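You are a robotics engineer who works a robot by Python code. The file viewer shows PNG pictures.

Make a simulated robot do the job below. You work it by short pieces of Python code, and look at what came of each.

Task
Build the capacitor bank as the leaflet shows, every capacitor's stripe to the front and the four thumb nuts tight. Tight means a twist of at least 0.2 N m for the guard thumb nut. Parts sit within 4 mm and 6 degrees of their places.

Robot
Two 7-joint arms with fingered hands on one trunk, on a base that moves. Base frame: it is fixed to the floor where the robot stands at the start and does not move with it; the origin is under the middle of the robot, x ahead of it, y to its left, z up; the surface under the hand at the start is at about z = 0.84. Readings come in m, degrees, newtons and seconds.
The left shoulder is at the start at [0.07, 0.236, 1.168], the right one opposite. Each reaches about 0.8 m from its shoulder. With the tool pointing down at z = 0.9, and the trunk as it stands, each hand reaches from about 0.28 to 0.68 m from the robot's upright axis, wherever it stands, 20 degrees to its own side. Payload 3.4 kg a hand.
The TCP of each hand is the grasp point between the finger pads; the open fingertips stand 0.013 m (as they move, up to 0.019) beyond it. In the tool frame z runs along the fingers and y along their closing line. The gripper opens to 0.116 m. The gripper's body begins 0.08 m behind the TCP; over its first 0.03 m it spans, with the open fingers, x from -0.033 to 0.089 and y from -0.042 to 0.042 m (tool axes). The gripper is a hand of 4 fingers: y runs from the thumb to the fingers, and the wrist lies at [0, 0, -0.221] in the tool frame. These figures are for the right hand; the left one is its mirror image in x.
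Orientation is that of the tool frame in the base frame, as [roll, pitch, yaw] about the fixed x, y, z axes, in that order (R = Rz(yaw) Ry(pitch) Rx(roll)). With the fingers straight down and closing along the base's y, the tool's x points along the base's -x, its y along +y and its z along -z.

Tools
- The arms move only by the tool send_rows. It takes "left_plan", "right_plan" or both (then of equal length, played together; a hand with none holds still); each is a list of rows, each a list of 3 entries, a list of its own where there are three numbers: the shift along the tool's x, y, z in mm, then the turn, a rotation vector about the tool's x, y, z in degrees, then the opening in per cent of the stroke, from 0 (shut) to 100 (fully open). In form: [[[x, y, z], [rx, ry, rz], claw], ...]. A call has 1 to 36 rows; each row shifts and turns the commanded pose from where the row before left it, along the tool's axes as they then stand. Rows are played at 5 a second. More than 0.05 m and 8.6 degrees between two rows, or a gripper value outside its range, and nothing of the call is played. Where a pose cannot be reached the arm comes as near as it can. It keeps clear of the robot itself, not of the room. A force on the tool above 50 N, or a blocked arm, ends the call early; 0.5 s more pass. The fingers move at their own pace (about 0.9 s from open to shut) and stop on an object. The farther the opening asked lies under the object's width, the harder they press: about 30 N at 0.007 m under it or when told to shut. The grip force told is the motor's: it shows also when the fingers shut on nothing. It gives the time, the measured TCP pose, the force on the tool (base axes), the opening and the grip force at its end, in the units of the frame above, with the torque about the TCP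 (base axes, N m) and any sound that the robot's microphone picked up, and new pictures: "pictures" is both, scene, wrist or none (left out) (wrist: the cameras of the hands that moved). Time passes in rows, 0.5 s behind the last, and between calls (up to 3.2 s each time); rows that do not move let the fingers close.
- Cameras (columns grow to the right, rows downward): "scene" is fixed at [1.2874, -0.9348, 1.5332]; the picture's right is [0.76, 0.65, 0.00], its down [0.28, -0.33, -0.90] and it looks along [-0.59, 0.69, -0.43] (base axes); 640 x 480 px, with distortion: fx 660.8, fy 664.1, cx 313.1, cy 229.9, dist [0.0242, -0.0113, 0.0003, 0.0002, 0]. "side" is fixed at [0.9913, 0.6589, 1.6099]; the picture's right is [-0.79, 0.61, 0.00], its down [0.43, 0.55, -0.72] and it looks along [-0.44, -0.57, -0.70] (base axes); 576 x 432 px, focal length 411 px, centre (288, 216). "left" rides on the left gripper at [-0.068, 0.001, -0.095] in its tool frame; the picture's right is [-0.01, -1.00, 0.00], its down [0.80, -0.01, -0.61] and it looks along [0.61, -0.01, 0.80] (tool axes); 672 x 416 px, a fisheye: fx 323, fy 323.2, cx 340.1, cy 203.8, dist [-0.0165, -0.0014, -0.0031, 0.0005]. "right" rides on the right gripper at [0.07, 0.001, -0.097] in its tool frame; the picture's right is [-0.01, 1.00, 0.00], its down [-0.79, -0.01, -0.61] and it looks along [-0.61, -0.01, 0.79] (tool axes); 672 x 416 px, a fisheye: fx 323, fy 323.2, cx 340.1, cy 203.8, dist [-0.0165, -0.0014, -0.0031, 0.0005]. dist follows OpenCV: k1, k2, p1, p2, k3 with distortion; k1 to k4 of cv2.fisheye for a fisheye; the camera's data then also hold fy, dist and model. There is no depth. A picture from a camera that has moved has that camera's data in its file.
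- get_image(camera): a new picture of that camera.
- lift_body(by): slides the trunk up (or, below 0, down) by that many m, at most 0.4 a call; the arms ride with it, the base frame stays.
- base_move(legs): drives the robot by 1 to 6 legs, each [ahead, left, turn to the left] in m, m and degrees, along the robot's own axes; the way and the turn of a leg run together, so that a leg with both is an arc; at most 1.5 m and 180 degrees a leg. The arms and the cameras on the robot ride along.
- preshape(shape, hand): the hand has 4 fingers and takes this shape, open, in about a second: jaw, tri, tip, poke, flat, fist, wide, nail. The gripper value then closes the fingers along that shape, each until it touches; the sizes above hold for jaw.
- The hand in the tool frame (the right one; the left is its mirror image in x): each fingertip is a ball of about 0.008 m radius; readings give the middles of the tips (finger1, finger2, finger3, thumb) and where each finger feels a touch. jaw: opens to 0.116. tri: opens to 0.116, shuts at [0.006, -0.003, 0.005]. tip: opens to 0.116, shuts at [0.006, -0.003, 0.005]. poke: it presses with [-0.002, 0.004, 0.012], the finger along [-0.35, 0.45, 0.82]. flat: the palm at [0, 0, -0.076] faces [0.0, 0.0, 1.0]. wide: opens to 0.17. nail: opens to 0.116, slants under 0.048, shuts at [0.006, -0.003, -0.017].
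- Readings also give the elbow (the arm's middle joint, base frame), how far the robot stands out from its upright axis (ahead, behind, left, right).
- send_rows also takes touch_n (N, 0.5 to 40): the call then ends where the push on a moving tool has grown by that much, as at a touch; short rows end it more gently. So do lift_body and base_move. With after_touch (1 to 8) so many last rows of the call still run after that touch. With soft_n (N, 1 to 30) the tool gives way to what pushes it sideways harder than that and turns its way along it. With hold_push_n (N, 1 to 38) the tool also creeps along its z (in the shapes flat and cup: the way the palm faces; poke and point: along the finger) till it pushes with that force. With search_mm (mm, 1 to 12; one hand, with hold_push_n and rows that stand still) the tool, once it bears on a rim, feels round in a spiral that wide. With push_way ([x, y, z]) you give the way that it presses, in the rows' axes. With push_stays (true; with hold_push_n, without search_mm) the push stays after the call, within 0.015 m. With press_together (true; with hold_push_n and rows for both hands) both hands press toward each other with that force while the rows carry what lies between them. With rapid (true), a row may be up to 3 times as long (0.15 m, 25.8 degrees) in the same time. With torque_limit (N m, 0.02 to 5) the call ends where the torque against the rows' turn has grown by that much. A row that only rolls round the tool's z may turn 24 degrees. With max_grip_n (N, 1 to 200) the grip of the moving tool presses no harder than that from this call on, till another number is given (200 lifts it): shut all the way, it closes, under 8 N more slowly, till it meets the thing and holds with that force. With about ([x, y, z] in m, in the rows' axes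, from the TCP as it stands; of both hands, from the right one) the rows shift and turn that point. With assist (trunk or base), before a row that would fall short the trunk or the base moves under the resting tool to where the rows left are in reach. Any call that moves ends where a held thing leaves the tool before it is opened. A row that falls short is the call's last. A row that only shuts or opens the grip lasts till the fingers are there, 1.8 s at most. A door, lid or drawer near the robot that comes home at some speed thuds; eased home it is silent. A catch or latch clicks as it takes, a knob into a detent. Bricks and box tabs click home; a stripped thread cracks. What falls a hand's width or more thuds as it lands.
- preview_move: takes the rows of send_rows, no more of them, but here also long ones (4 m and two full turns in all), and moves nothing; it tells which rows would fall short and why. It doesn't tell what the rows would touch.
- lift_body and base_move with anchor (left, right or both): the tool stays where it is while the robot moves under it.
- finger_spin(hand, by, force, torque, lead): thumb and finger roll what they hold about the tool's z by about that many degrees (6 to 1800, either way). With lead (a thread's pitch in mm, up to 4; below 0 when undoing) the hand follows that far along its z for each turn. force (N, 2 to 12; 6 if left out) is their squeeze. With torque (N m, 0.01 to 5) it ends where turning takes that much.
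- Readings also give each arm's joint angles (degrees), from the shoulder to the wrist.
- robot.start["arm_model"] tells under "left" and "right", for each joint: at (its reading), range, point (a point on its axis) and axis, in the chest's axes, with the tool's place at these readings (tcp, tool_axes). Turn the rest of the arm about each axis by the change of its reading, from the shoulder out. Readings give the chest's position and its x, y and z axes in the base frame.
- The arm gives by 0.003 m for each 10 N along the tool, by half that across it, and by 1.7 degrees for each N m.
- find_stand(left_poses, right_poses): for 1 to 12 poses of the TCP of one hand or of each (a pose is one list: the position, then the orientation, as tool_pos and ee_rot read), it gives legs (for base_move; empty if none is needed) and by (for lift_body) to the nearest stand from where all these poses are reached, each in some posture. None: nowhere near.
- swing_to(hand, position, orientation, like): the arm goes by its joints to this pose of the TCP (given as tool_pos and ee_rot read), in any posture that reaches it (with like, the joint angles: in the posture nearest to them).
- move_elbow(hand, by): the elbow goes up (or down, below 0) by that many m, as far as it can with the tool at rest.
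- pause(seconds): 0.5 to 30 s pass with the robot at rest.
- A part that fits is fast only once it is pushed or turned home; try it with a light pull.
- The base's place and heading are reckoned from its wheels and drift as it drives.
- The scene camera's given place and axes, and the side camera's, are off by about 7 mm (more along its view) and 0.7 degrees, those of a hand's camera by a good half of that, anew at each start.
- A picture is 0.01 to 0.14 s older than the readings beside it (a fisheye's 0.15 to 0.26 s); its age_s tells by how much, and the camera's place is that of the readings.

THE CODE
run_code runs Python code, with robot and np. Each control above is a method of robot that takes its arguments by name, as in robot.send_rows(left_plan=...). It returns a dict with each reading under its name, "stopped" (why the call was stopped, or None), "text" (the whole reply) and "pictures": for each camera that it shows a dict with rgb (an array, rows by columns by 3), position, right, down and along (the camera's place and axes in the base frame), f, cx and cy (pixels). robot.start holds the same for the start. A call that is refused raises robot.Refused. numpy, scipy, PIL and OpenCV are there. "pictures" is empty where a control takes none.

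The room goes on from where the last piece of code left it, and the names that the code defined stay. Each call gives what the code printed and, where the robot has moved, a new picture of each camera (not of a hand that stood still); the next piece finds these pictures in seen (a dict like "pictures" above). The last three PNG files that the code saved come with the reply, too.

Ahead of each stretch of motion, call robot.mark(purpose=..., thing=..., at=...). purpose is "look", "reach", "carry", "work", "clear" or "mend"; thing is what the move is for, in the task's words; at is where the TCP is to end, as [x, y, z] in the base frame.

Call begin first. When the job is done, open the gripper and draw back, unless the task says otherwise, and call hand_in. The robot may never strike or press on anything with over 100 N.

Request:
begin()

```text
The code runs in /workdir/runs/start0.
t: 0.0
left_tool_pos: [0.4651, 0.2621, 1.1147]
left_ee_rot: [-179.9, -0.1, -180.0]
left_ft_force: [-0.6, 0.5, 0.8]
left_wrist_torque: [-0.03, -0.01, -0.02]
left_grip_width: 0.116
left_grip_force: 0.0
left_shape: jaw
left_fingertips: [[-0.0193, 0.0657, 0.0051], [0.0185, 0.0665, 0.0047], [0.0191, -0.0662, 0.0055], [-0.019, -0.0661, 0.0053]]
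left_joint angles: [98.0, 53.4, -70.2, 96.8, -81.5, 115.2, -43.9]
left_elbow: [0.2528, 0.4384, 1.2046]
right_tool_pos: [0.5294, -0.2087, 1.0843]
right_ee_rot: [-180.0, -0.1, -180.0]
right_ft_force: [0.8, -0.2, 0.4]
right_wrist_torque: [0.0, 0.01, 0.0]
right_grip_width: 0.116
right_grip_force: 0.1
right_shape: jaw
right_fingertips: [[0.0192, 0.0658, 0.0054], [-0.0192, 0.0658, 0.0049], [-0.019, -0.066, 0.0048], [0.0191, -0.0659, 0.0042]]
right_joint angles: [89.5, 36.3, -63.9, 80.8, 85.1, -115.3, -46.7]
right_elbow: [0.3055, -0.3765, 1.1785]
trunk travel left (down, up): [-0.675, 0.265]
robot x, y, heading: [-0.0021, -0.001, -0.0]
stands out: [0.58, 0.263, 0.512, 0.453]
chest position: [0.0021, -0.0004, 1.1681]
chest axes: [[1.0, 0.0, -0.0031], [0.0, 1.0, -0.0003], [0.0031, 0.0003, 1.0]]
at 0 s; pictures: scene, right, left, side
```

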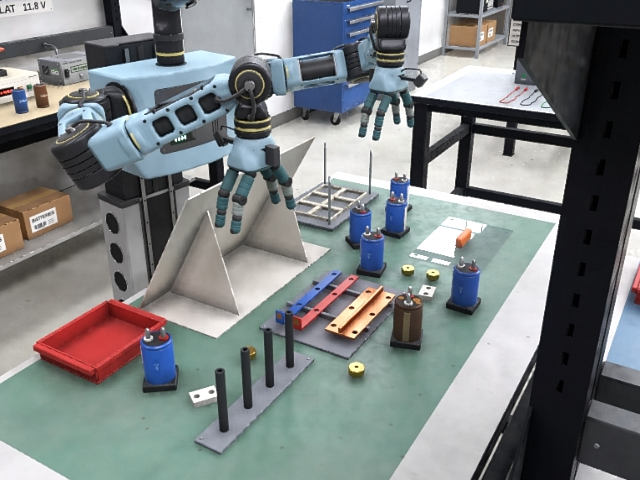

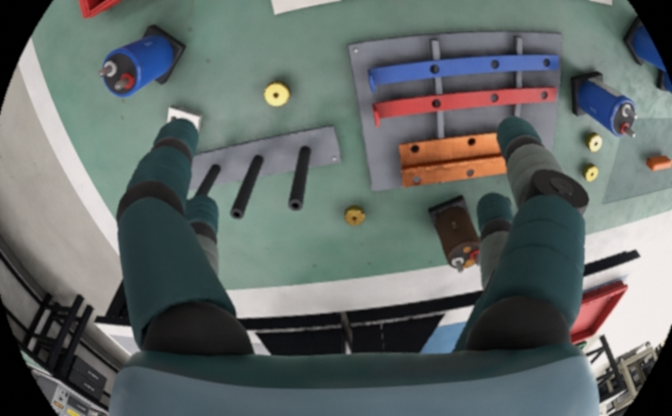

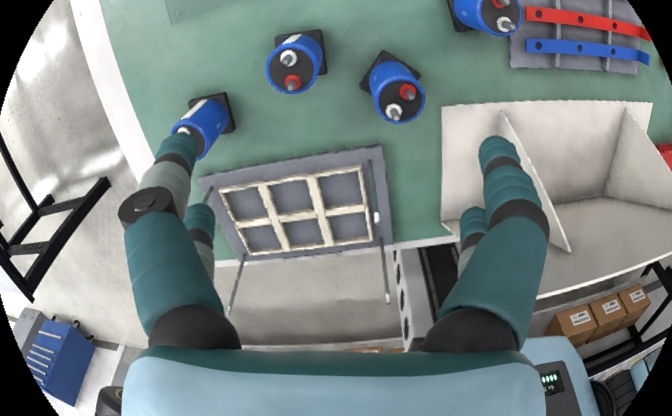

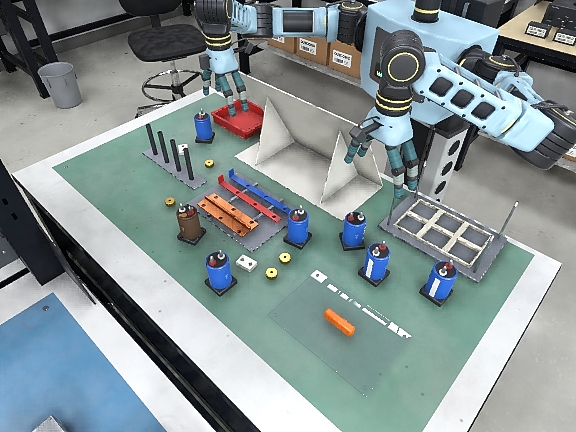

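```python
import cv2, os, json
from PIL import Image
print(os.getcwd())
st=robot.start
print(st.keys())
for k,p in st['pictures'].items():
    print(k,{a:(b if a!='rgb' else b.shape) for a,b in p.items()})
print(st['arm_model'])
def up(p,name,s=2,box=None):
    im=p['rgb'] if isinstance(p,dict) else p
    if box: im=im[box[1]:box[3],box[0]:box[2]]
    Image.fromarray(im).resize((int(im.shape[1]*s),int(im.shape[0]*s)),Image.BICUBIC).save(name)
up(st['pictures']['scene'],'a.png',3,(0,100,540,480))
up(st['pictures']['side'],'b.png',3,(100,60,576,432))
up(st['pictures']['left'],'c.png',2.3)
```

```text
/workdir/runs/start0
dict_keys(['stopped', 'text', 't', 'left_tool_pos', 'left_ee_rot', 'left_ft_force', 'left_wrist_torque', 'left_grip_width', 'left_grip_force', 'left_shape', 'left_fingertips', 'left_joint angles', 'left_elbow', 'right_tool_pos', 'right_ee_rot', 'right_ft_force', 'right_wrist_torque', 'right_grip_width', 'right_grip_force', 'right_shape', 'right_fingertips', 'right_joint angles', 'right_elbow', 'trunk travel left (down, up)', 'robot x, y, heading', 'stands out', 'chest position', 'chest axes', 'pictures', 'arm_model'])
scene {'position': array([ 1.2874, -0.9348,  1.5332]), 'right': array([0.7594, 0.6507, 0.    ]), 'down': array([ 0.2789, -0.3255, -0.9035]), 'along': array([-0.5878,  0.6861, -0.4287]), 'f': 660.8, 'cx': 313.1, 'cy': 229.9, 'fy': 664.1, 'dist': array([ 0.0242, -0.0113,  0.0003,  0.0002,  0.    ]), 'model': 'radial', 'age_s': 0.074, 'rgb': (480, 640, 3)}
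right {'position': array([ 0.4598, -0.2096,  1.1805]), 'right': array([ 0.0088,  1.    , -0.0016]), 'down': array([ 0.7963, -0.006 ,  0.6049]), 'along': array([ 0.6048, -0.0066, -0.7963]), 'f': 323.0, 'cx': 340.1, 'cy': 203.8, 'fy': 323.2, 'dist': array([-0.0165, -0.0014, -0.0031,  0.0005]), 'model': 'fisheye', 'age_s': 0.204, 'rgb': (416, 672, 3)}
left {'position': array([0.535 , 0.2633, 1.2097]), 'right': array([ 0.009 , -1.    ,  0.0023]), 'down': array([-0.7936, -0.0058,  0.6084]), 'along': array([-0.6084, -0.0074, -0.7936]), 'f': 323.0, 'cx': 340.1, 'cy': 203.8, 'fy': 323.2, 'dist': array([-0.0165, -0.0014, -0.0031,  0.0005]), 'model': 'fisheye', 'age_s': 0.192, 'rgb': (416, 672, 3)}
side {'position': array([0.9913, 0.6589, 1.6099]), 'right': array([-0.7923,  0.6101,  0.    ]), 'down': array([ 0.426 ,  0.5532, -0.7159]), 'along': array([-0.4368, -0.5672, -0.6982]), 'f': 411.1, 'cx': 288.0, 'cy': 216.0, 'age_s': 0.096, 'rgb': (432, 576, 3)}
{'left': {'at': [98.02, 53.36, -70.22, 96.76, -81.53, 115.23, -43.87], 'range': [[-66.0, 170.0], [-23.0, 147.0], [-147.0, 147.0], [2.0, 144.0], [-164.0, 164.0], [-115.0, 115.0], [-172.0, 172.0]], 'point': [[0.0664, 0.1689, 0.0003], [0.0664, 0.2358, 0.0004], [0.1148, 0.3016, 0.0074], [0.248, 0.4391, 0.0364], [0.3278, 0.3967, 0.082], [0.4567, 0.2621, 0.1706], [0.457, 0.2621, 0.1156]], 'axis': [[0.0, -1.0, -0.0003], [-0.1427, -0.0003, 0.9898], [-0.5907, -0.8024, -0.0854], [0.403, -0.2017, -0.8927], [-0.6247, 0.6522, -0.4293], [0.7209, 0.693, 0.0038], [-0.0051, -0.0002, 1.0]], 'slides': [False, False, False, False, False, False, False], 'tcp': [0.4579, 0.2621, -0.0508], 'tool_axes': [[-1.0, 0.0, -0.0051], [0.0, 1.0, 0.0002], [0.0051, 0.0002, -1.0]]}, 'right': {'at': [89.53, 36.34, -63.93, 80.84, 85.08, -115.29, -46.72], 'range': [[-66.0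, 170.0], [-23.0, 147.0], [-147.0, 147.0], [2.0, 144.0], [-164.0, 164.0], [-115.0, 115.0], [-172.0, 172.0]], 'point': [[0.0664, -0.1695, 0.0003], [0.0664, -0.2364, 0.0002], [0.1325, -0.285, -0.0001], [0.302, -0.3778, 0.0116], [0.3861, -0.3376, 0.0513], [0.5214, -0.2097, 0.1402], [0.5217, -0.2097, 0.0852]], 'axis': [[0.0, -1.0, -0.0003], [-0.0052, 0.0003, -1.0], [0.8055, -0.5926, -0.0043], [-0.2558, -0.3543, 0.8995], [0.656, 0.6198, 0.4307], [0.6856, -0.728, 0.0035], [0.0052, 0.0, -1.0]], 'slides': [False, False, False, False, False, False, False], 'tcp': [0.5226, -0.2097, -0.0812], 'tool_axes': [[-1.0, 0.0, -0.0052], [0.0, 1.0, 0.0], [0.0052, 0.0, -1.0]]}}
at 0 s; pictures: a.png, b.png, c.png
```

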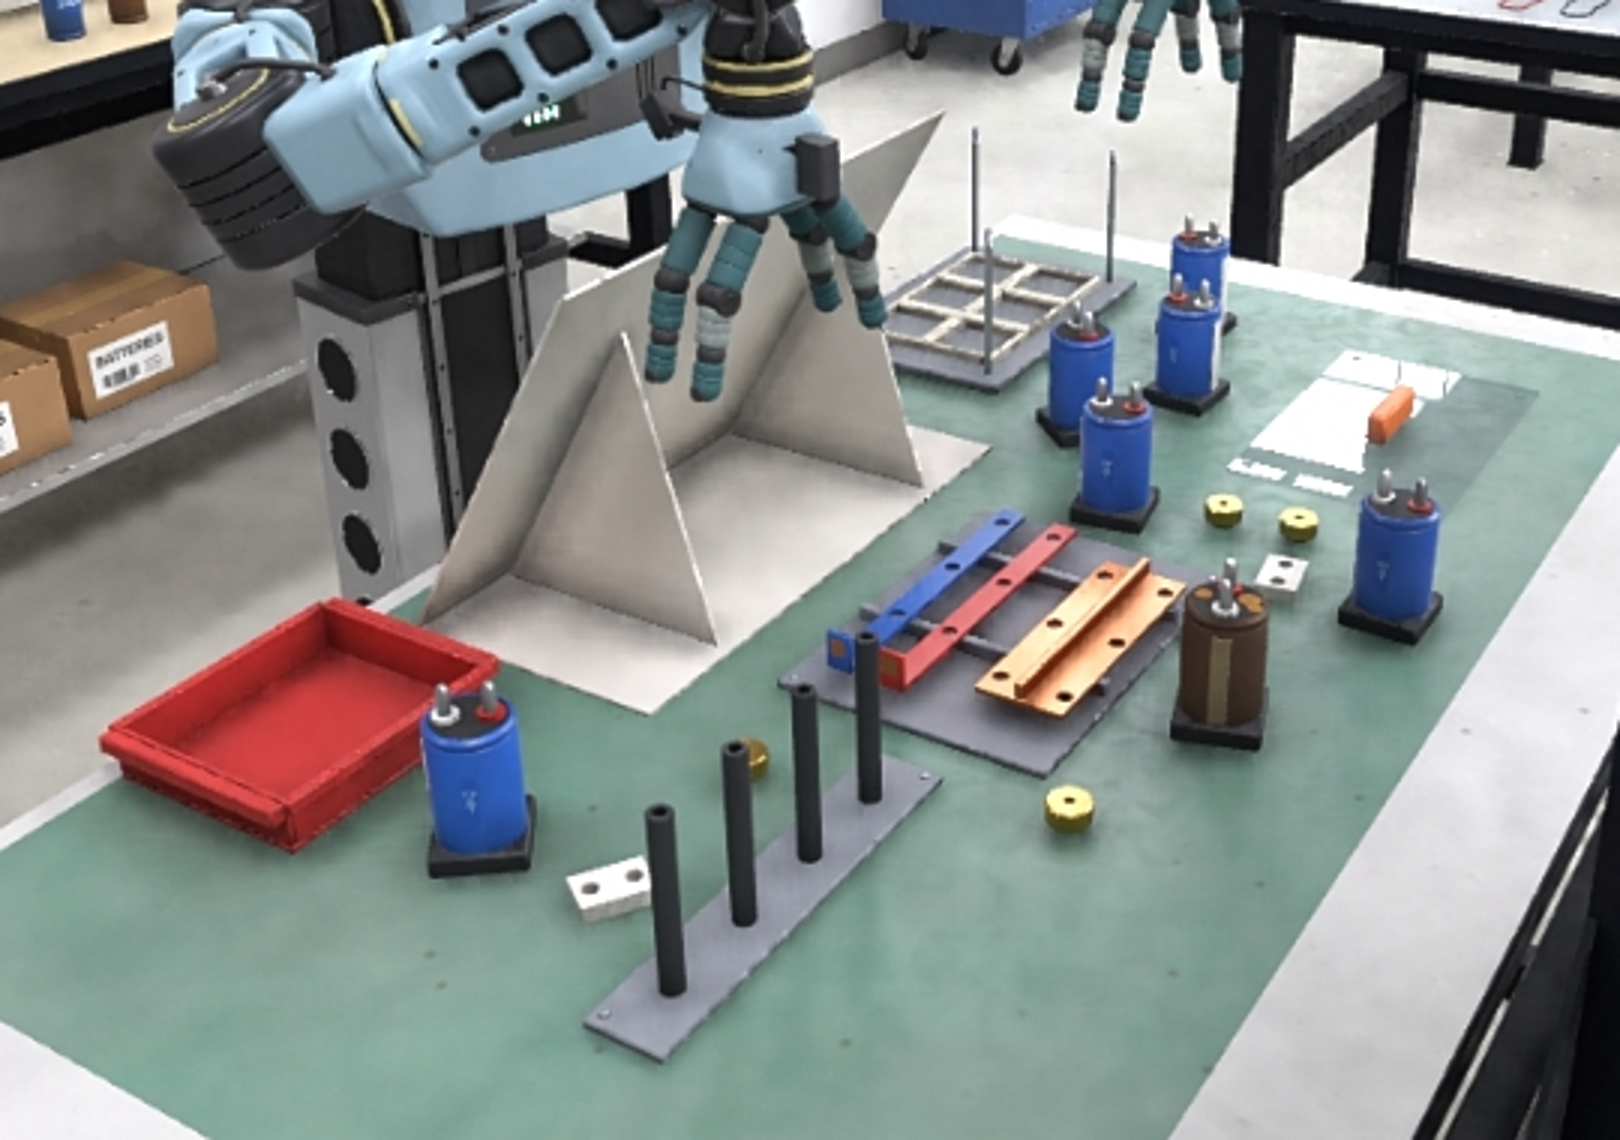

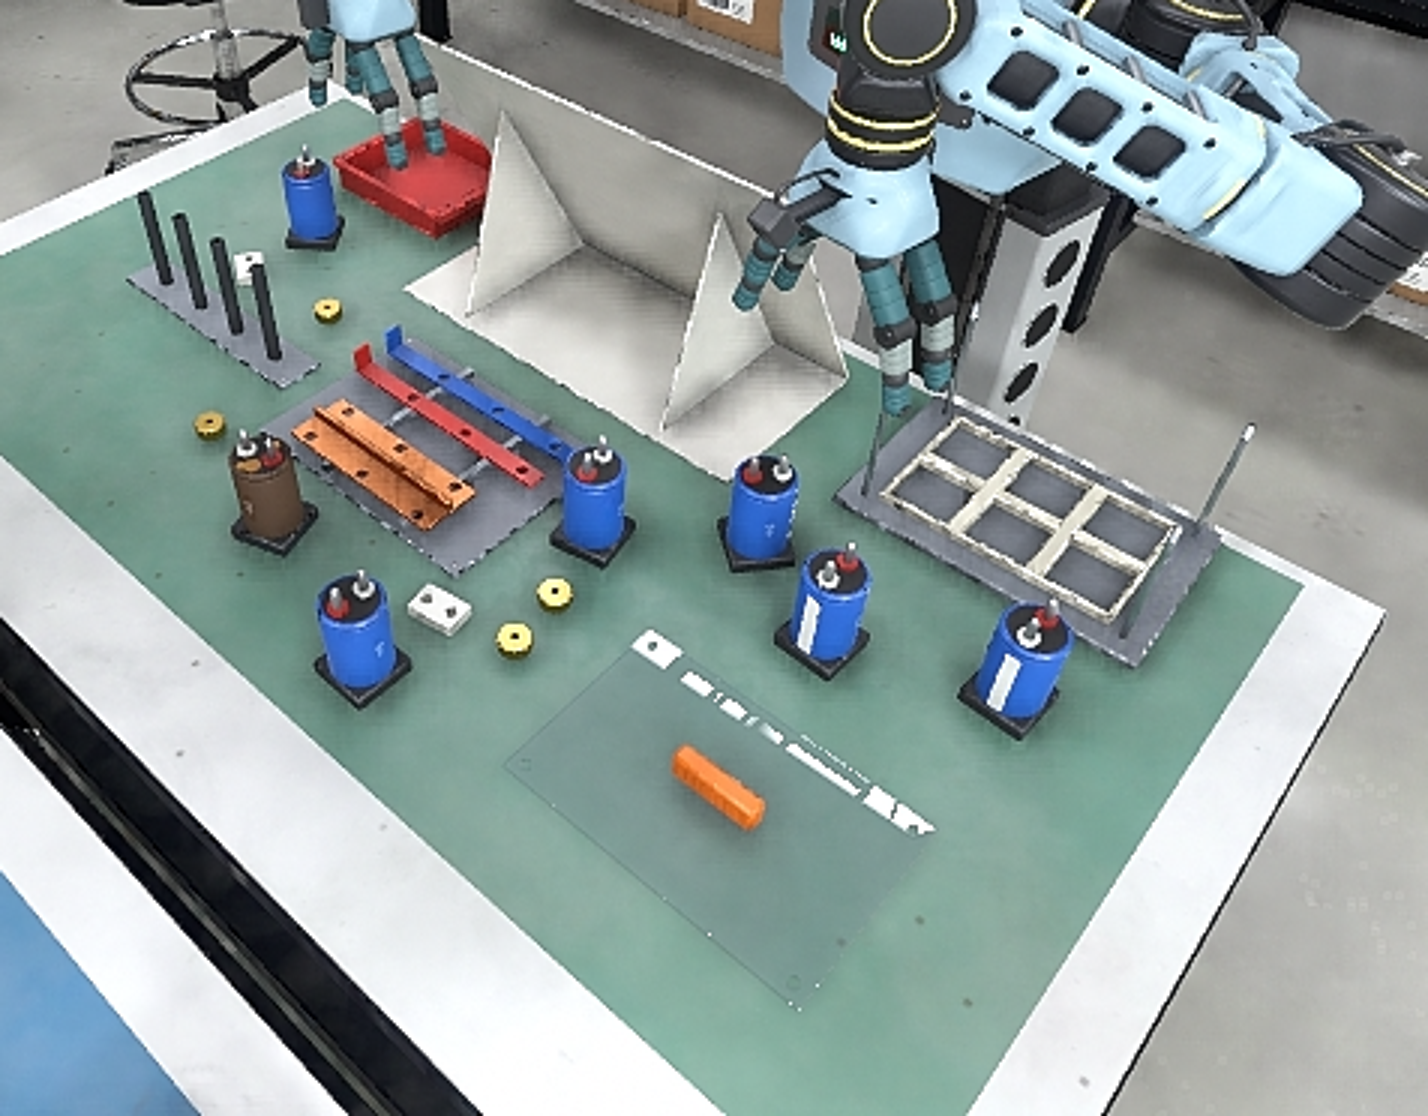

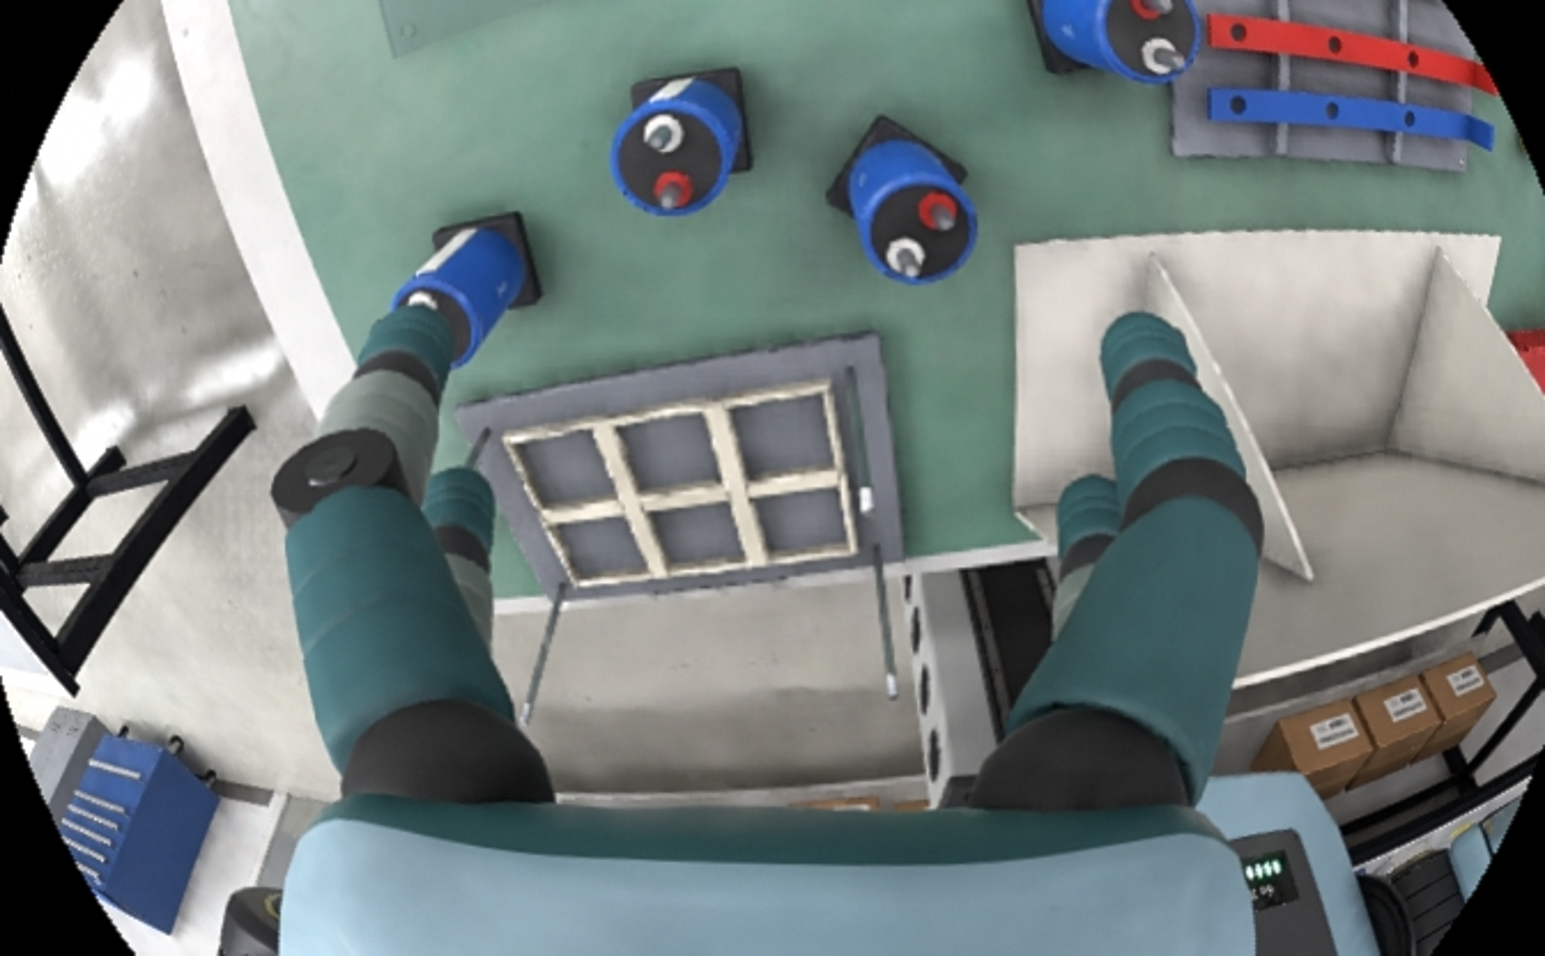

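```python
from scipy.spatial.transform import Rotation as Rot
from scipy.optimize import least_squares
np.set_printoptions(precision=4,suppress=True,linewidth=160)
def Rc(p): return np.stack([p['right'],p['down'],p['along']],1)
def Kc(p): return np.array([[p['f'],0,p['cx']],[0,p.get('fy',p['f']),p['cy']],[0,0,1.]])
def ray(p,uv):
    uv=np.array(uv,float).reshape(-1,1,2)
    m=p.get('model')
    if m=='fisheye':
        x=(uv[:,0,0]-p['cx'])/p['f']; y=(uv[:,0,1]-p['cy'])/p['fy']
        td=np.hypot(x,y); th=td.copy(); k=p['dist']
        for _ in range(15):
            t2=th*th
            th=td/(1+k[0]*t2+k[1]*t2**2+k[2]*t2**3+k[3]*t2**4)
        s=np.sin(th)/np.maximum(td,1e-9)
        d=np.stack([x*s,y*s,np.cos(th)],1)
    else:
        n=cv2.undistortPoints(uv,Kc(p),np.array(p.get('dist',np.zeros(5)),float))[:,0]
        d=np.c_[n,np.ones(len(n))]; d/=np.linalg.norm(d,axis=1,keepdims=True)
    return d@Rc(p).T
def proj(p,X):
    X=np.array(X,float).reshape(-1,3)
    c=(X-p['position'])@Rc(p)
    if p.get('model')=='fisheye':
        r=np.hypot(c[:,0],c[:,1]); th=np.arctan2(r,c[:,2]); k=p['dist']; t2=th*th
        td=th*(1+k[0]*t2+k[1]*t2**2+k[2]*t2**3+k[3]*t2**4)
        s=td/np.maximum(r,1e-12)
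        return np.c_[p['cx']+p['f']*c[:,0]*s,p['cy']+p['fy']*c[:,1]*s]
    return cv2.projectPoints(c,np.zeros(3),np.zeros(3),Kc(p),np.array(p.get('dist',np.zeros(5)),float))[0][:,0]
def onz(p,uv,z):
    d=ray(p,uv); t=(z-p['position'][2])/d[:,2]
    r=p['position']+d*t[:,None]
    return r[0] if len(r)==1 else r
def tri(*obs):
    A=np.zeros((3,3));b=np.zeros(3)
    for p,uv in obs:
        d=ray(p,uv)[0]; M=np.eye(3)-np.outer(d,d); A+=M;b+=M@p['position']
    X=np.linalg.solve(A,b)
    return X,[np.round(proj(p,X)[0]-uv,1) for p,uv in obs]
P0=st['pictures']; SC=P0['scene']; SD=P0['side']; L0=P0['left']; R0=P0['right']
sc=lambda x,y:(x/3-0.33,y/3+100-0.33)
sd=lambda x,y:(x/3+100-0.33,y/3+60-0.33)
l0=lambda x,y:(x/2.3-0.28,y/2.3-0.28)
print('stand base corner R front',tri((SC,sc(651,714)),(SD,sd(403,289))))
print('stand base corner L front',tri((SC,sc(991,448)),(SD,sd(729,480)),(L0,l0(1015,246))))
print('stand L back',tri((SD,sd(848,376)),(L0,l0(1015,513))))
print('stand R back',onz(SC,sc(420,622),0.84))
print('stand top R',tri((SC,sc(563,297)),(SD,sd(415,35))))
print('gusset top R',tri((SC,sc(625,333)),(SD,sd(502,110))))
print('gusset top L',tri((SD,sd(721,213)),(L0,l0(1311,580))))
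print('rod',tri((SC,sc(975,128)),(SD,sd(1250,426)),(L0,l0(526,722))))
for n,uv in dict(a=(833,497),b=(1138,665),c=(1222,538)).items(): print(n,onz(SD,sd(*uv),0.845))
for n,uv in dict(a=(1386,612),b=(1303,585),c=(340,88)).items(): print('table',n,onz(SD,sd(*uv),0.84))
up(R0,'c.png',2.3)
```

```text
stand base corner R front (array([ 0.4866, -0.2803,  0.838 ]), [array([-2.6, -3.1]), array([-1.1,  2.1])])
stand base corner L front (array([0.4089, 0.1364, 0.836 ]), [array([-4.2, -3.6]), array([-0.9,  2.7]), array([-0.6, -4.5])])
stand L back (array([0.2206, 0.1036, 0.8465]), [array([0. , 0.1]), array([0.2, 0.2])])
stand R back [ 0.3069 -0.3137  0.84  ]
stand top R (array([ 0.4418, -0.2828,  1.1018]), [array([-1.8, -3.1]), array([-0.7,  2.2])])
gusset top R (array([ 0.4014, -0.2074,  1.0442]), [array([-2.2, -3.5]), array([-1. ,  2.7])])
gusset top L (array([0.3131, 0.0011, 1.011 ]), [array([-0.6,  0.6]), array([-0.2,  2. ])])
rod (array([0.1558, 0.4236, 0.9698]), [array([-2.7, -2.3]), array([-2.9,  2.2]), array([-3.8, -1.5])])
a [0.3497 0.207  0.845 ]
b [0.2968 0.4744 0.845 ]
c [0.1261 0.44   0.845 ]
table a [0.0897 0.5634 0.84  ]
table b [0.1155 0.508  0.84  ]
table c [ 0.3072 -0.7119  0.84  ]
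at 0 s; pictures: c.png
```

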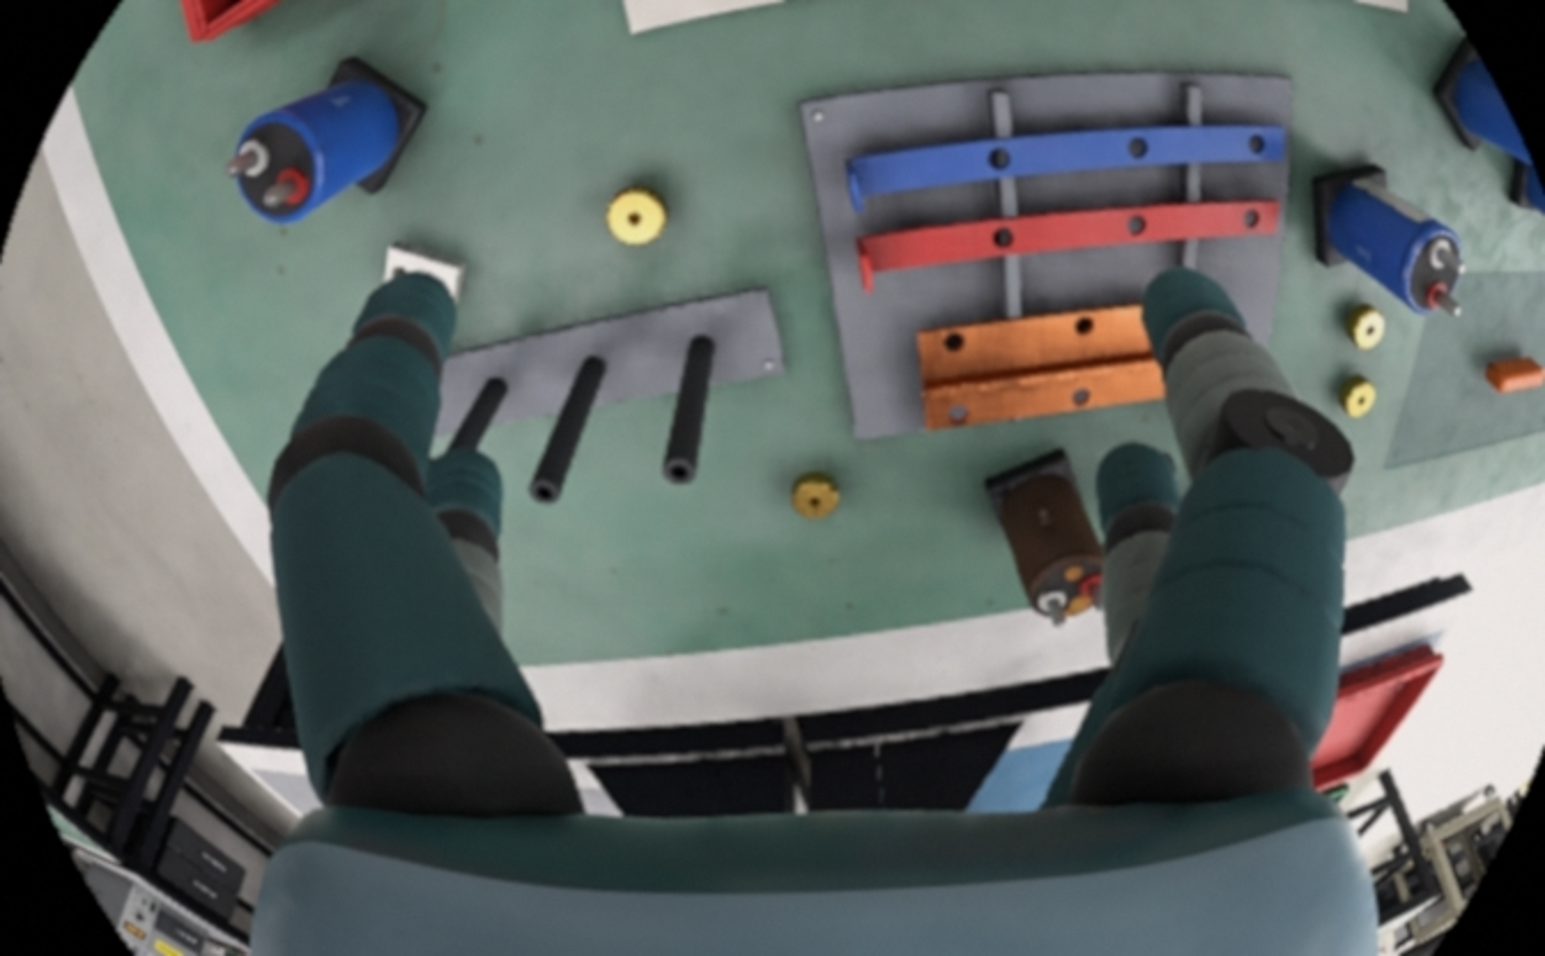

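```python
from scipy.spatial.transform import Slerp
S={k:v for k,v in st.items()}
GR={'left':100.,'right':100.}
def upd(r,show=True):
    for k,v in r.items():
        if k not in('pictures',): S[k]=v
    if show:
        print('t',r.get('t'),'stopped',r.get('stopped'))
    return r
def pose(h): return np.array(S[h+'_tool_pos'],float),Rot.from_euler('xyz',S[h+'_ee_rot'],degrees=True)
def Rdown(yaw=0,tilt=0,roll=0):
    # yaw 0: tool x along -base x, y along +y. tilt>0: fingers lean to the yawed +x ; roll about the yawed x
    return Rot.from_euler('z',yaw,degrees=True)*Rot.from_euler('y',-tilt,degrees=True)*Rot.from_euler('x',roll,degrees=True)*Rot.from_matrix(np.diag([-1.,1,-1]))
def torows(p,R,poses,grips):
    rows=[]
    for (q,Q),g in zip(poses,grips):
        d=R.inv().apply(q-p)*1000; w=np.degrees((R.inv()*Q).as_rotvec())
        rows.append([[float(x) for x in d],[float(x) for x in w],float(g)]); p,R=q,Q
    return rows
def campose(h,p,R):
    P=P0[h]; p0=np.array(st[h+'_tool_pos']); R0_=Rot.from_euler('xyz',st[h+'_ee_rot'],degrees=True)
    T=R*R0_.inv(); c=dict(P); c['position']=p+T.apply(P['position']-p0)
    for k in('right','down','along'): c[k]=T.apply(P[k])
    return c
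board=np.array([[0.2206,0.1036,0.845],[0.3069,-0.3137,0.845],[0.4418,-0.2828,1.1018],[0.356,0.134,1.1018]])
for tp,Rr in [((0.30,-0.11,1.16),Rdown(10,0)),((0.28,-0.11,1.16),Rdown(10,10)),((0.27,-0.11,1.12),Rdown(10,15)),((0.25,-0.11,1.12),Rdown(10,15))]:
    c=campose('right',np.array(tp),Rr); print(tp,c['position'],proj(c,board).round().tolist())
    p,R=pose('right')
    print(robot.preview_move(right_plan=torows(p,R,[(p+[0,0,0.07],R),(np.array(tp),Rr)],[100,100]))['text'])
    print(robot.find_stand(right_poses=[list(tp)+list(Rr.as_euler('xyz',degrees=True))])['text'])
```

```text
(0.3, -0.11, 1.16) [ 0.2314 -0.123   1.2561] [[509.0, 33.0], [189.0, 41.0], [121.0, 261.0], [597.0, 246.0]]
every row is in reach
right fingertips at the last pose, as now bent (base frame): [[0.268, -0.049, 1.155], [0.306, -0.042, 1.155], [0.329, -0.172, 1.155], [0.291, -0.179, 1.155]]
legs: []
by: 0.0
(0.28, -0.11, 1.16) [ 0.1961 -0.1257  1.2425] [[513.0, 9.0], [182.0, 18.0], [132.0, 250.0], [581.0, 238.0]]
every row is in reach
right fingertips at the last pose, as now bent (base frame): [[0.249, -0.049, 1.151], [0.286, -0.042, 1.158], [0.309, -0.172, 1.158], [0.272, -0.179, 1.151]]
legs: []
by: 0.0
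(0.27, -0.11, 1.12) [ 0.1793 -0.1269  1.1947] [[529.0, 7.0], [164.0, 17.0], [125.0, 279.0], [587.0, 268.0]]
every row is in reach
right fingertips at the last pose, as now bent (base frame): [[0.24, -0.049, 1.11], [0.276, -0.042, 1.12], [0.299, -0.172, 1.12], [0.263, -0.179, 1.11]]
legs: []
by: 0.0
(0.25, -0.11, 1.12) [ 0.1593 -0.1269  1.1947] [[523.0, 21.0], [166.0, 31.0], [132.0, 288.0], [574.0, 278.0]]
every row is in reach
right fingertips at the last pose, as now bent (base frame): [[0.22, -0.049, 1.11], [0.256, -0.042, 1.12], [0.279, -0.172, 1.12], [0.243, -0.179, 1.11]]
legs: []
by: 0.0
at 0 s; pictures: scene, side
```

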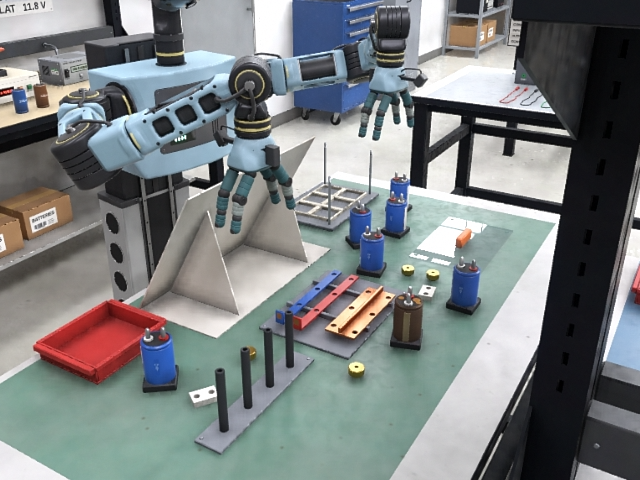

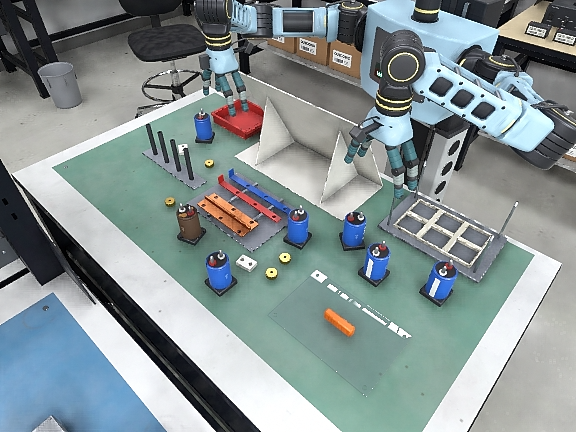

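```python
def smooth_path(p,R,wps,r=0.05,v=0.044,w=7.6,ease=2,n=None):
    """wps: list of (pos,Rot or None). rounded polyline, eased speed. returns list of (pos,Rot) and fractional waypoint index"""
    P=[np.array(p,float)]+[np.array(a[0],float) for a in wps]
    Rs=[R]
    for a in wps: Rs.append(a[1] if a[1] is not None else Rs[-1])
    # dense param u in [0,N]
    N=len(P)-1; L=[np.linalg.norm(P[i+1]-P[i]) for i in range(N)]
    sl=Slerp(np.arange(N+1),Rot.concatenate(Rs))
    us=np.linspace(0,N,200*N+1)
    def lin(u):
        i=min(int(u),N-1); return P[i]+(P[i+1]-P[i])*(u-i)
    pts=np.array([lin(u) for u in us]); Rl=sl(us)
    for i in range(1,N):
        ri=wps[i-1][2] if len(wps[i-1])>2 else r
        if L[i-1]<1e-6 or L[i]<1e-6 or ri<=0: continue
        a=min(ri/L[i-1],0.5); b=min(ri/L[i],0.5)
        m=(us>i-a)&(us<i+b); uu=us[m]
        t=np.where(uu<i,0.5*(uu-(i-a))/a,0.5+0.5*(uu-i)/b)[:,None]
        pts[m]=(1-t)**2*lin(i-a)+2*t*(1-t)*P[i]+t**2*lin(i+b)
    dl=np.linalg.norm(np.diff(pts,axis=0),axis=1)/v
    da=np.degrees((Rl[:-1].inv()*Rl[1:]).magnitude())/w
    c=np.r_[0,np.cumsum(np.maximum(dl,da)+1e-9)]; T=c[-1]
    nn=max(1,int(np.ceil(T+ease*0.75))) if n is None else n
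    def prof(nn):
        sp=np.ones(nn)
        for k in range(min(ease,nn)):
            f=(k+1)/(ease+1); sp[k]=min(sp[k],f+0.1); sp[-1-k]=min(sp[-1-k],f)
        return sp
    while n is None and T/prof(nn).sum()>1: nn+=1
    sp=prof(nn); s=np.cumsum(sp)/sp.sum()*T
    u=np.interp(s,c,us); u[-1]=N
    out=[(np.array([np.interp(x,us,pts[:,k]) for k in range(3)]),sl([x])[0]) for x in u]
    return out,u
def mkrows(h,wps,g=None,gspan=(0,1),start=None,**kw):
    p,R=start if start is not None else pose(h)
    poses,u=smooth_path(p,R,wps,**kw)
    g0=GR[h]; g=g0 if g is None else g
    f=np.clip((np.arange(1,len(poses)+1)/len(poses)-gspan[0])/max(gspan[1]-gspan[0],1e-6),0,1)
    return torows(p,R,poses,g0+(g-g0)*f)
def rep(h):
    print(h,'pos',S[h+'_tool_pos'],'rot',S[h+'_ee_rot'],'F',S[h+'_ft_force'],'T',S[h+'_wrist_torque'],'w',S[h+'_grip_width'],'gf',S[h+'_grip_force'],'q',S[h+'_joint angles'],'elb',S[h+'_elbow'])
def extra(r):
    for l in r['text'].split('\n'):
        if not l.startswith(('left_','right_','t:','chest','stands out','trunk travel','robot x')): print('  >',l)
def send(h,rows,quiet=False,**kw):
    r=None
    for i in range(0,len(rows),36):
        part=rows[i:i+36]
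        r=robot.send_rows(**{h+'_plan':part},**kw); upd(r,not quiet); GR[h]=part[-1][2]
        if not quiet: rep(h); extra(r)
        if r['stopped']: break
    return r
def go(h,wps,g=None,gspan=(0,1),send_kw={},**kw):
    return send(h,mkrows(h,wps,g,gspan,**kw),**send_kw)
def pic(c): return robot.get_image(camera=c)['pictures'][c]
robot.mark(purpose='look',thing='leaflet',at=[0.28,-0.11,1.135])
r=go('right',[((0.52,-0.205,1.16),Rdown(2,0)),((0.36,-0.135,1.165),Rdown(8,6)),((0.28,-0.11,1.135),Rdown(10,10))])
print(r['text'])
LF1=pic('right'); up(LF1['rgb'][::-1,::-1].copy(),'a.png',2.5)
```

```text
t 3.2 stopped None
right pos [0.2797, -0.1075, 1.1334] rot [-179.8, 9.8, -170.2] F [-0.3, -0.6, -0.1] T [0.02, -0.03, 0.0] w 0.116 gf 0.1 q [126.3, 46.1, -79.4, 134.3, 124.1, -95.8, -7.4] elb [0.2366, -0.4135, 1.2986]
  > right joints allow a turn about the tool's z of: [200.0, -170.0]
t: 3.2
left_tool_pos: [0.4654, 0.2622, 1.1148]
left_ee_rot: [-179.9, -0.1, -180.0]
left_ft_force: [-0.6, 0.0, -0.4]
left_wrist_torque: [-0.02, 0.02, -0.01]
left_grip_width: 0.116
left_grip_force: 0.1
left_shape: jaw
left_fingertips: [[-0.0193, 0.0657, 0.0051], [0.0185, 0.0665, 0.0047], [0.0191, -0.0662, 0.0055], [-0.019, -0.0661, 0.0053]]
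left_joint angles: [98.1, 53.1, -70.3, 96.3, -81.6, 115.3, -44.0]
left_elbow: [0.2511, 0.4379, 1.2065]
right_tool_pos: [0.2797, -0.1075, 1.1334]
right_ee_rot: [-179.8, 9.8, -170.2]
right_ft_force: [-0.3, -0.6, -0.1]
right_wrist_torque: [0.02, -0.03, 0.0]
right_grip_width: 0.116
right_grip_force: 0.1
right_shape: jaw
right_fingertips: [[0.0192, 0.0658, 0.0054], [-0.0192, 0.0658, 0.0049], [-0.019, -0.066, 0.0048], [0.0191, -0.0659, 0.0042]]
right_joint angles: [126.3, 46.1, -79.4, 134.3, 124.1, -95.8, -7.4]
right_elbow: [0.2366, -0.4135, 1.2986]
right joints allow a turn about the tool's z of: [200.0, -170.0]
trunk travel left (down, up): [-0.675, 0.265]
robot x, y, heading: [-0.0021, -0.001, -0.0]
stands out: [0.561, 0.263, 0.511, 0.479]
chest position: [0.0022, -0.0004, 1.1689]
chest axes: [[1.0, 0.0, -0.0024], [0.0, 1.0, -0.0004], [0.0024, 0.0004, 1.0]]
at 3 s; pictures: scene, right, side, a.png
```

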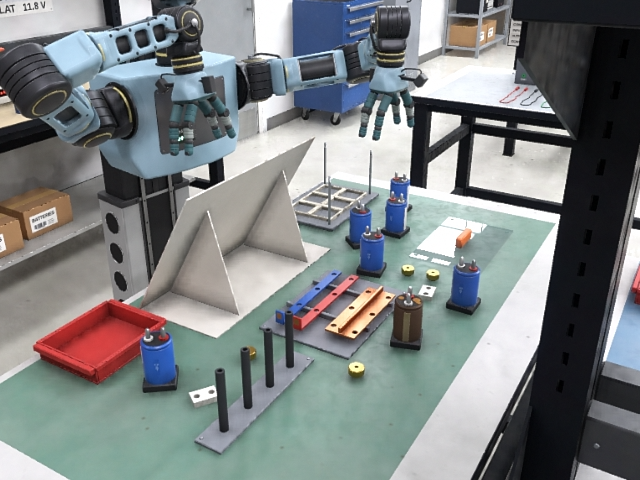

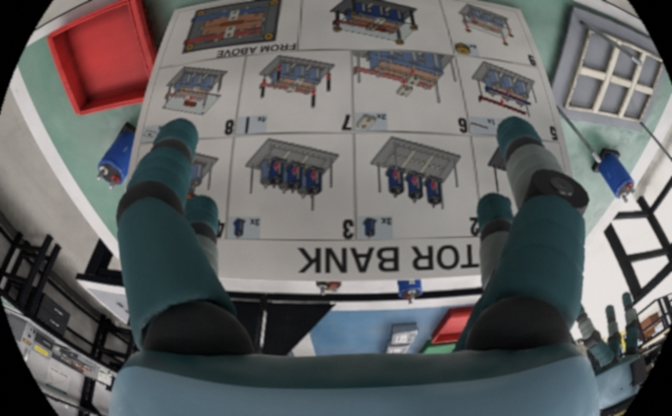

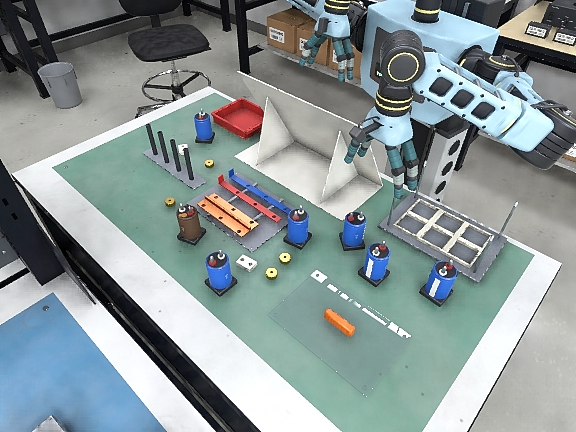

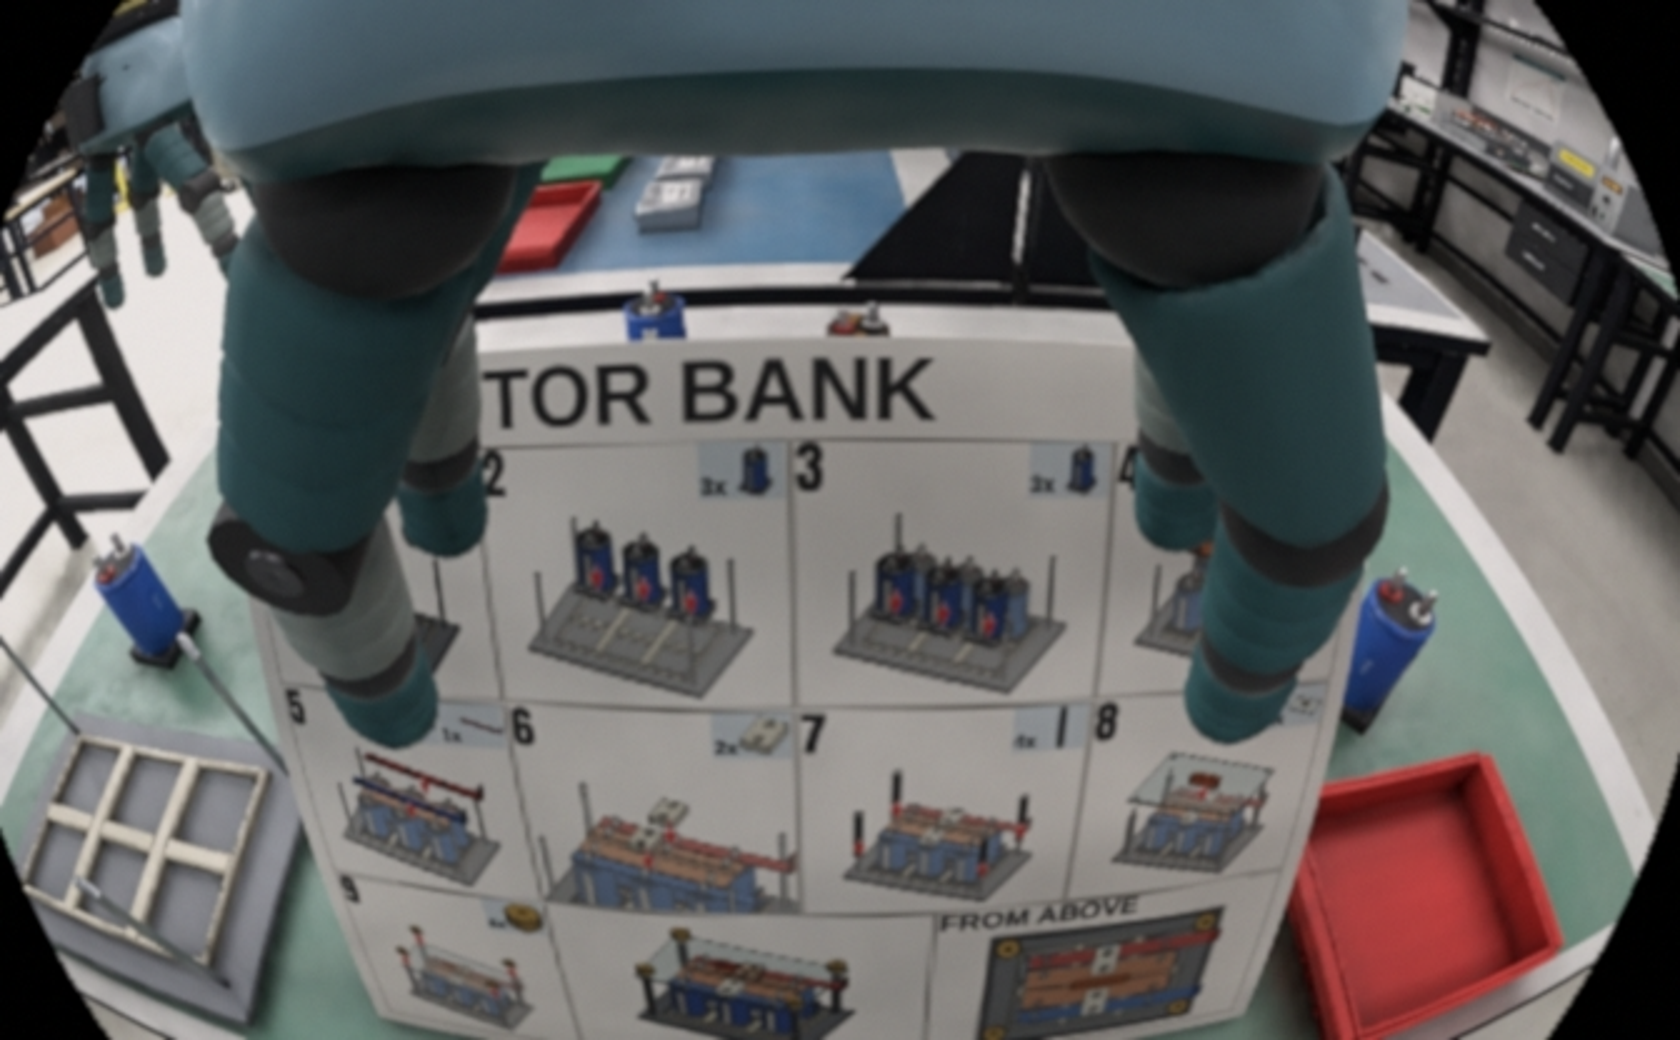

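```python
def avg(c,n=6):
    ps=[pic(c) for _ in range(n)]
    p=dict(ps[0]); p['rgb']=np.mean([q['rgb'].astype(float) for q in ps],0).round().astype(np.uint8)
    p['noise']=np.std([q['rgb'].astype(float) for q in ps],0).mean()
    return p
def rect(p,O,U,V,w,h,s):
    xs,ys=np.meshgrid(np.arange(int(w*s))/s,np.arange(int(h*s))/s)
    X=np.array(O)+xs[...,None]*U+ys[...,None]*V
    uv=proj(p,X.reshape(-1,3)).reshape(xs.shape+(2,)).astype(np.float32)
    return cv2.remap(p['rgb'],uv[...,0],uv[...,1],cv2.INTER_CUBIC)
def sharp(im,sg=3,a=1.0,gain=1.0):
    f=im.astype(np.float32); b=cv2.GaussianBlur(f,(0,0),sg)
    return np.clip((f+a*(f-b))*gain,0,255).astype(np.uint8)
LF1=avg('right',8); print(LF1['noise'])
U=board[2]-board[3]; U/=np.linalg.norm(U); V=board[0]-board[3]; V-=U*(V@U); V/=np.linalg.norm(V); print(U,V)
Ob=board[3]-0.01*U-0.01*V
im=rect(LF1,Ob,U,V,0.45,0.32,3600)
Image.fromarray(sharp(im,5,1.2,1.5)).save('a.png')
```

```text
5.308321173323469
[ 0.2016 -0.9795  0.    ] [-0.4656 -0.0958 -0.8798]
at 3 s; pictures: a.png
```

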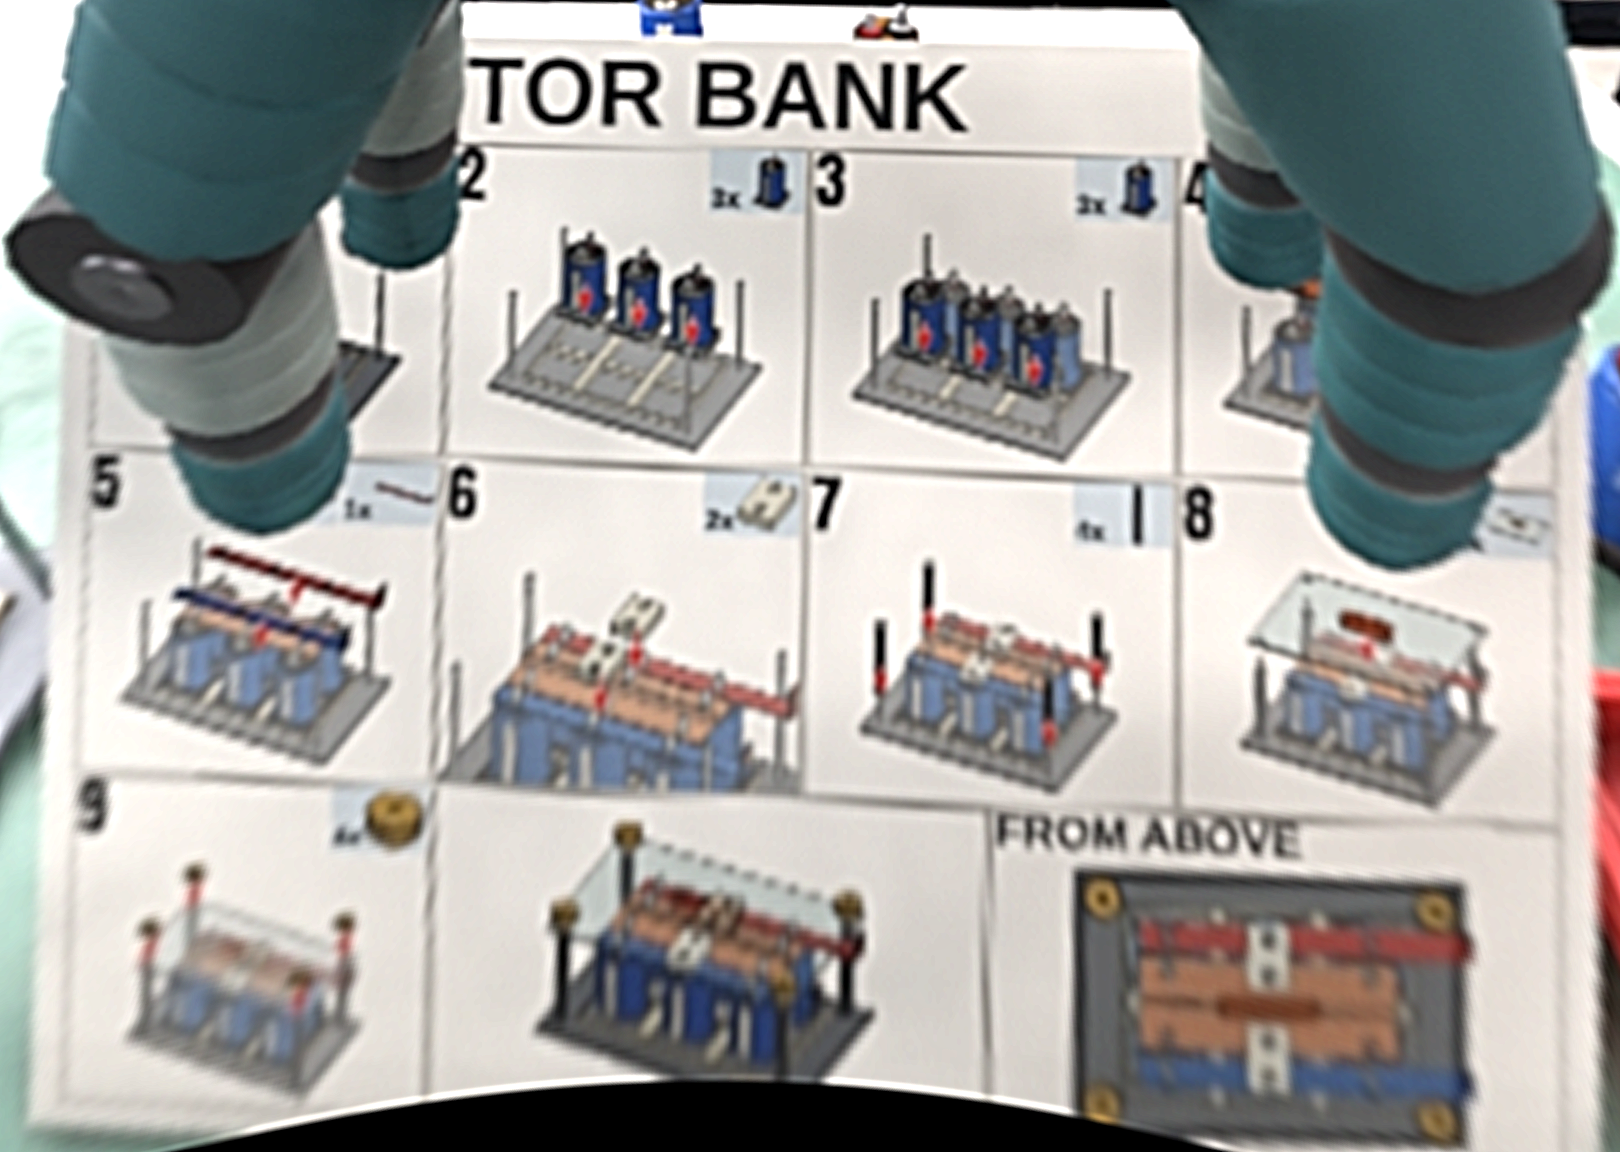

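```python
A=np.array([0.28,-0.02,1.085]); RA=Rdown(20,10)
c=campose('right',A,RA)
print(proj(c,[Ob+U*a+V*b for a,b in[(0.025,0.04),(0.125,0.04),(0.025,0.125),(0.125,0.125),(0.07,0.17),(0.17,0.17)]]).round())
rows=mkrows('right',[(A,RA)])
t=robot.preview_move(right_plan=rows)['text']; print(t)
if t.startswith('every row'):
    robot.mark(purpose='look',thing='leaflet',at=list(A))
    send('right',rows)
    LF2=avg('right',8)
    Image.fromarray(sharp(rect(LF2,Ob,U,V,0.30,0.28,5000),5,1.0,1.5)).save('a.png')
```

```text
[[494. 292.]
 [356. 290.]
 [491. 178.]
 [363. 161.]
 [435. 116.]
 [303.  97.]]
every row is in reach
right fingertips at the last pose, as now bent (base frame): [[0.239, 0.033, 1.078], [0.274, 0.046, 1.085], [0.32, -0.078, 1.085], [0.285, -0.091, 1.078]]
t 5.6 stopped None
right pos [0.2813, -0.0234, 1.0888] rot [180.0, 10.4, -159.7] F [-0.3, 0.0, -0.7] T [-0.03, 0.03, -0.01] w 0.116 gf 0.0 q [122.4, 28.1, -84.5, 130.3, 114.7, -85.6, -7.0] elb [0.2857, -0.3379, 1.3087]
  > right joints allow a turn about the tool's z of: [200.0, -170.0]
at 6 s; pictures: scene, right, side, a.png
```

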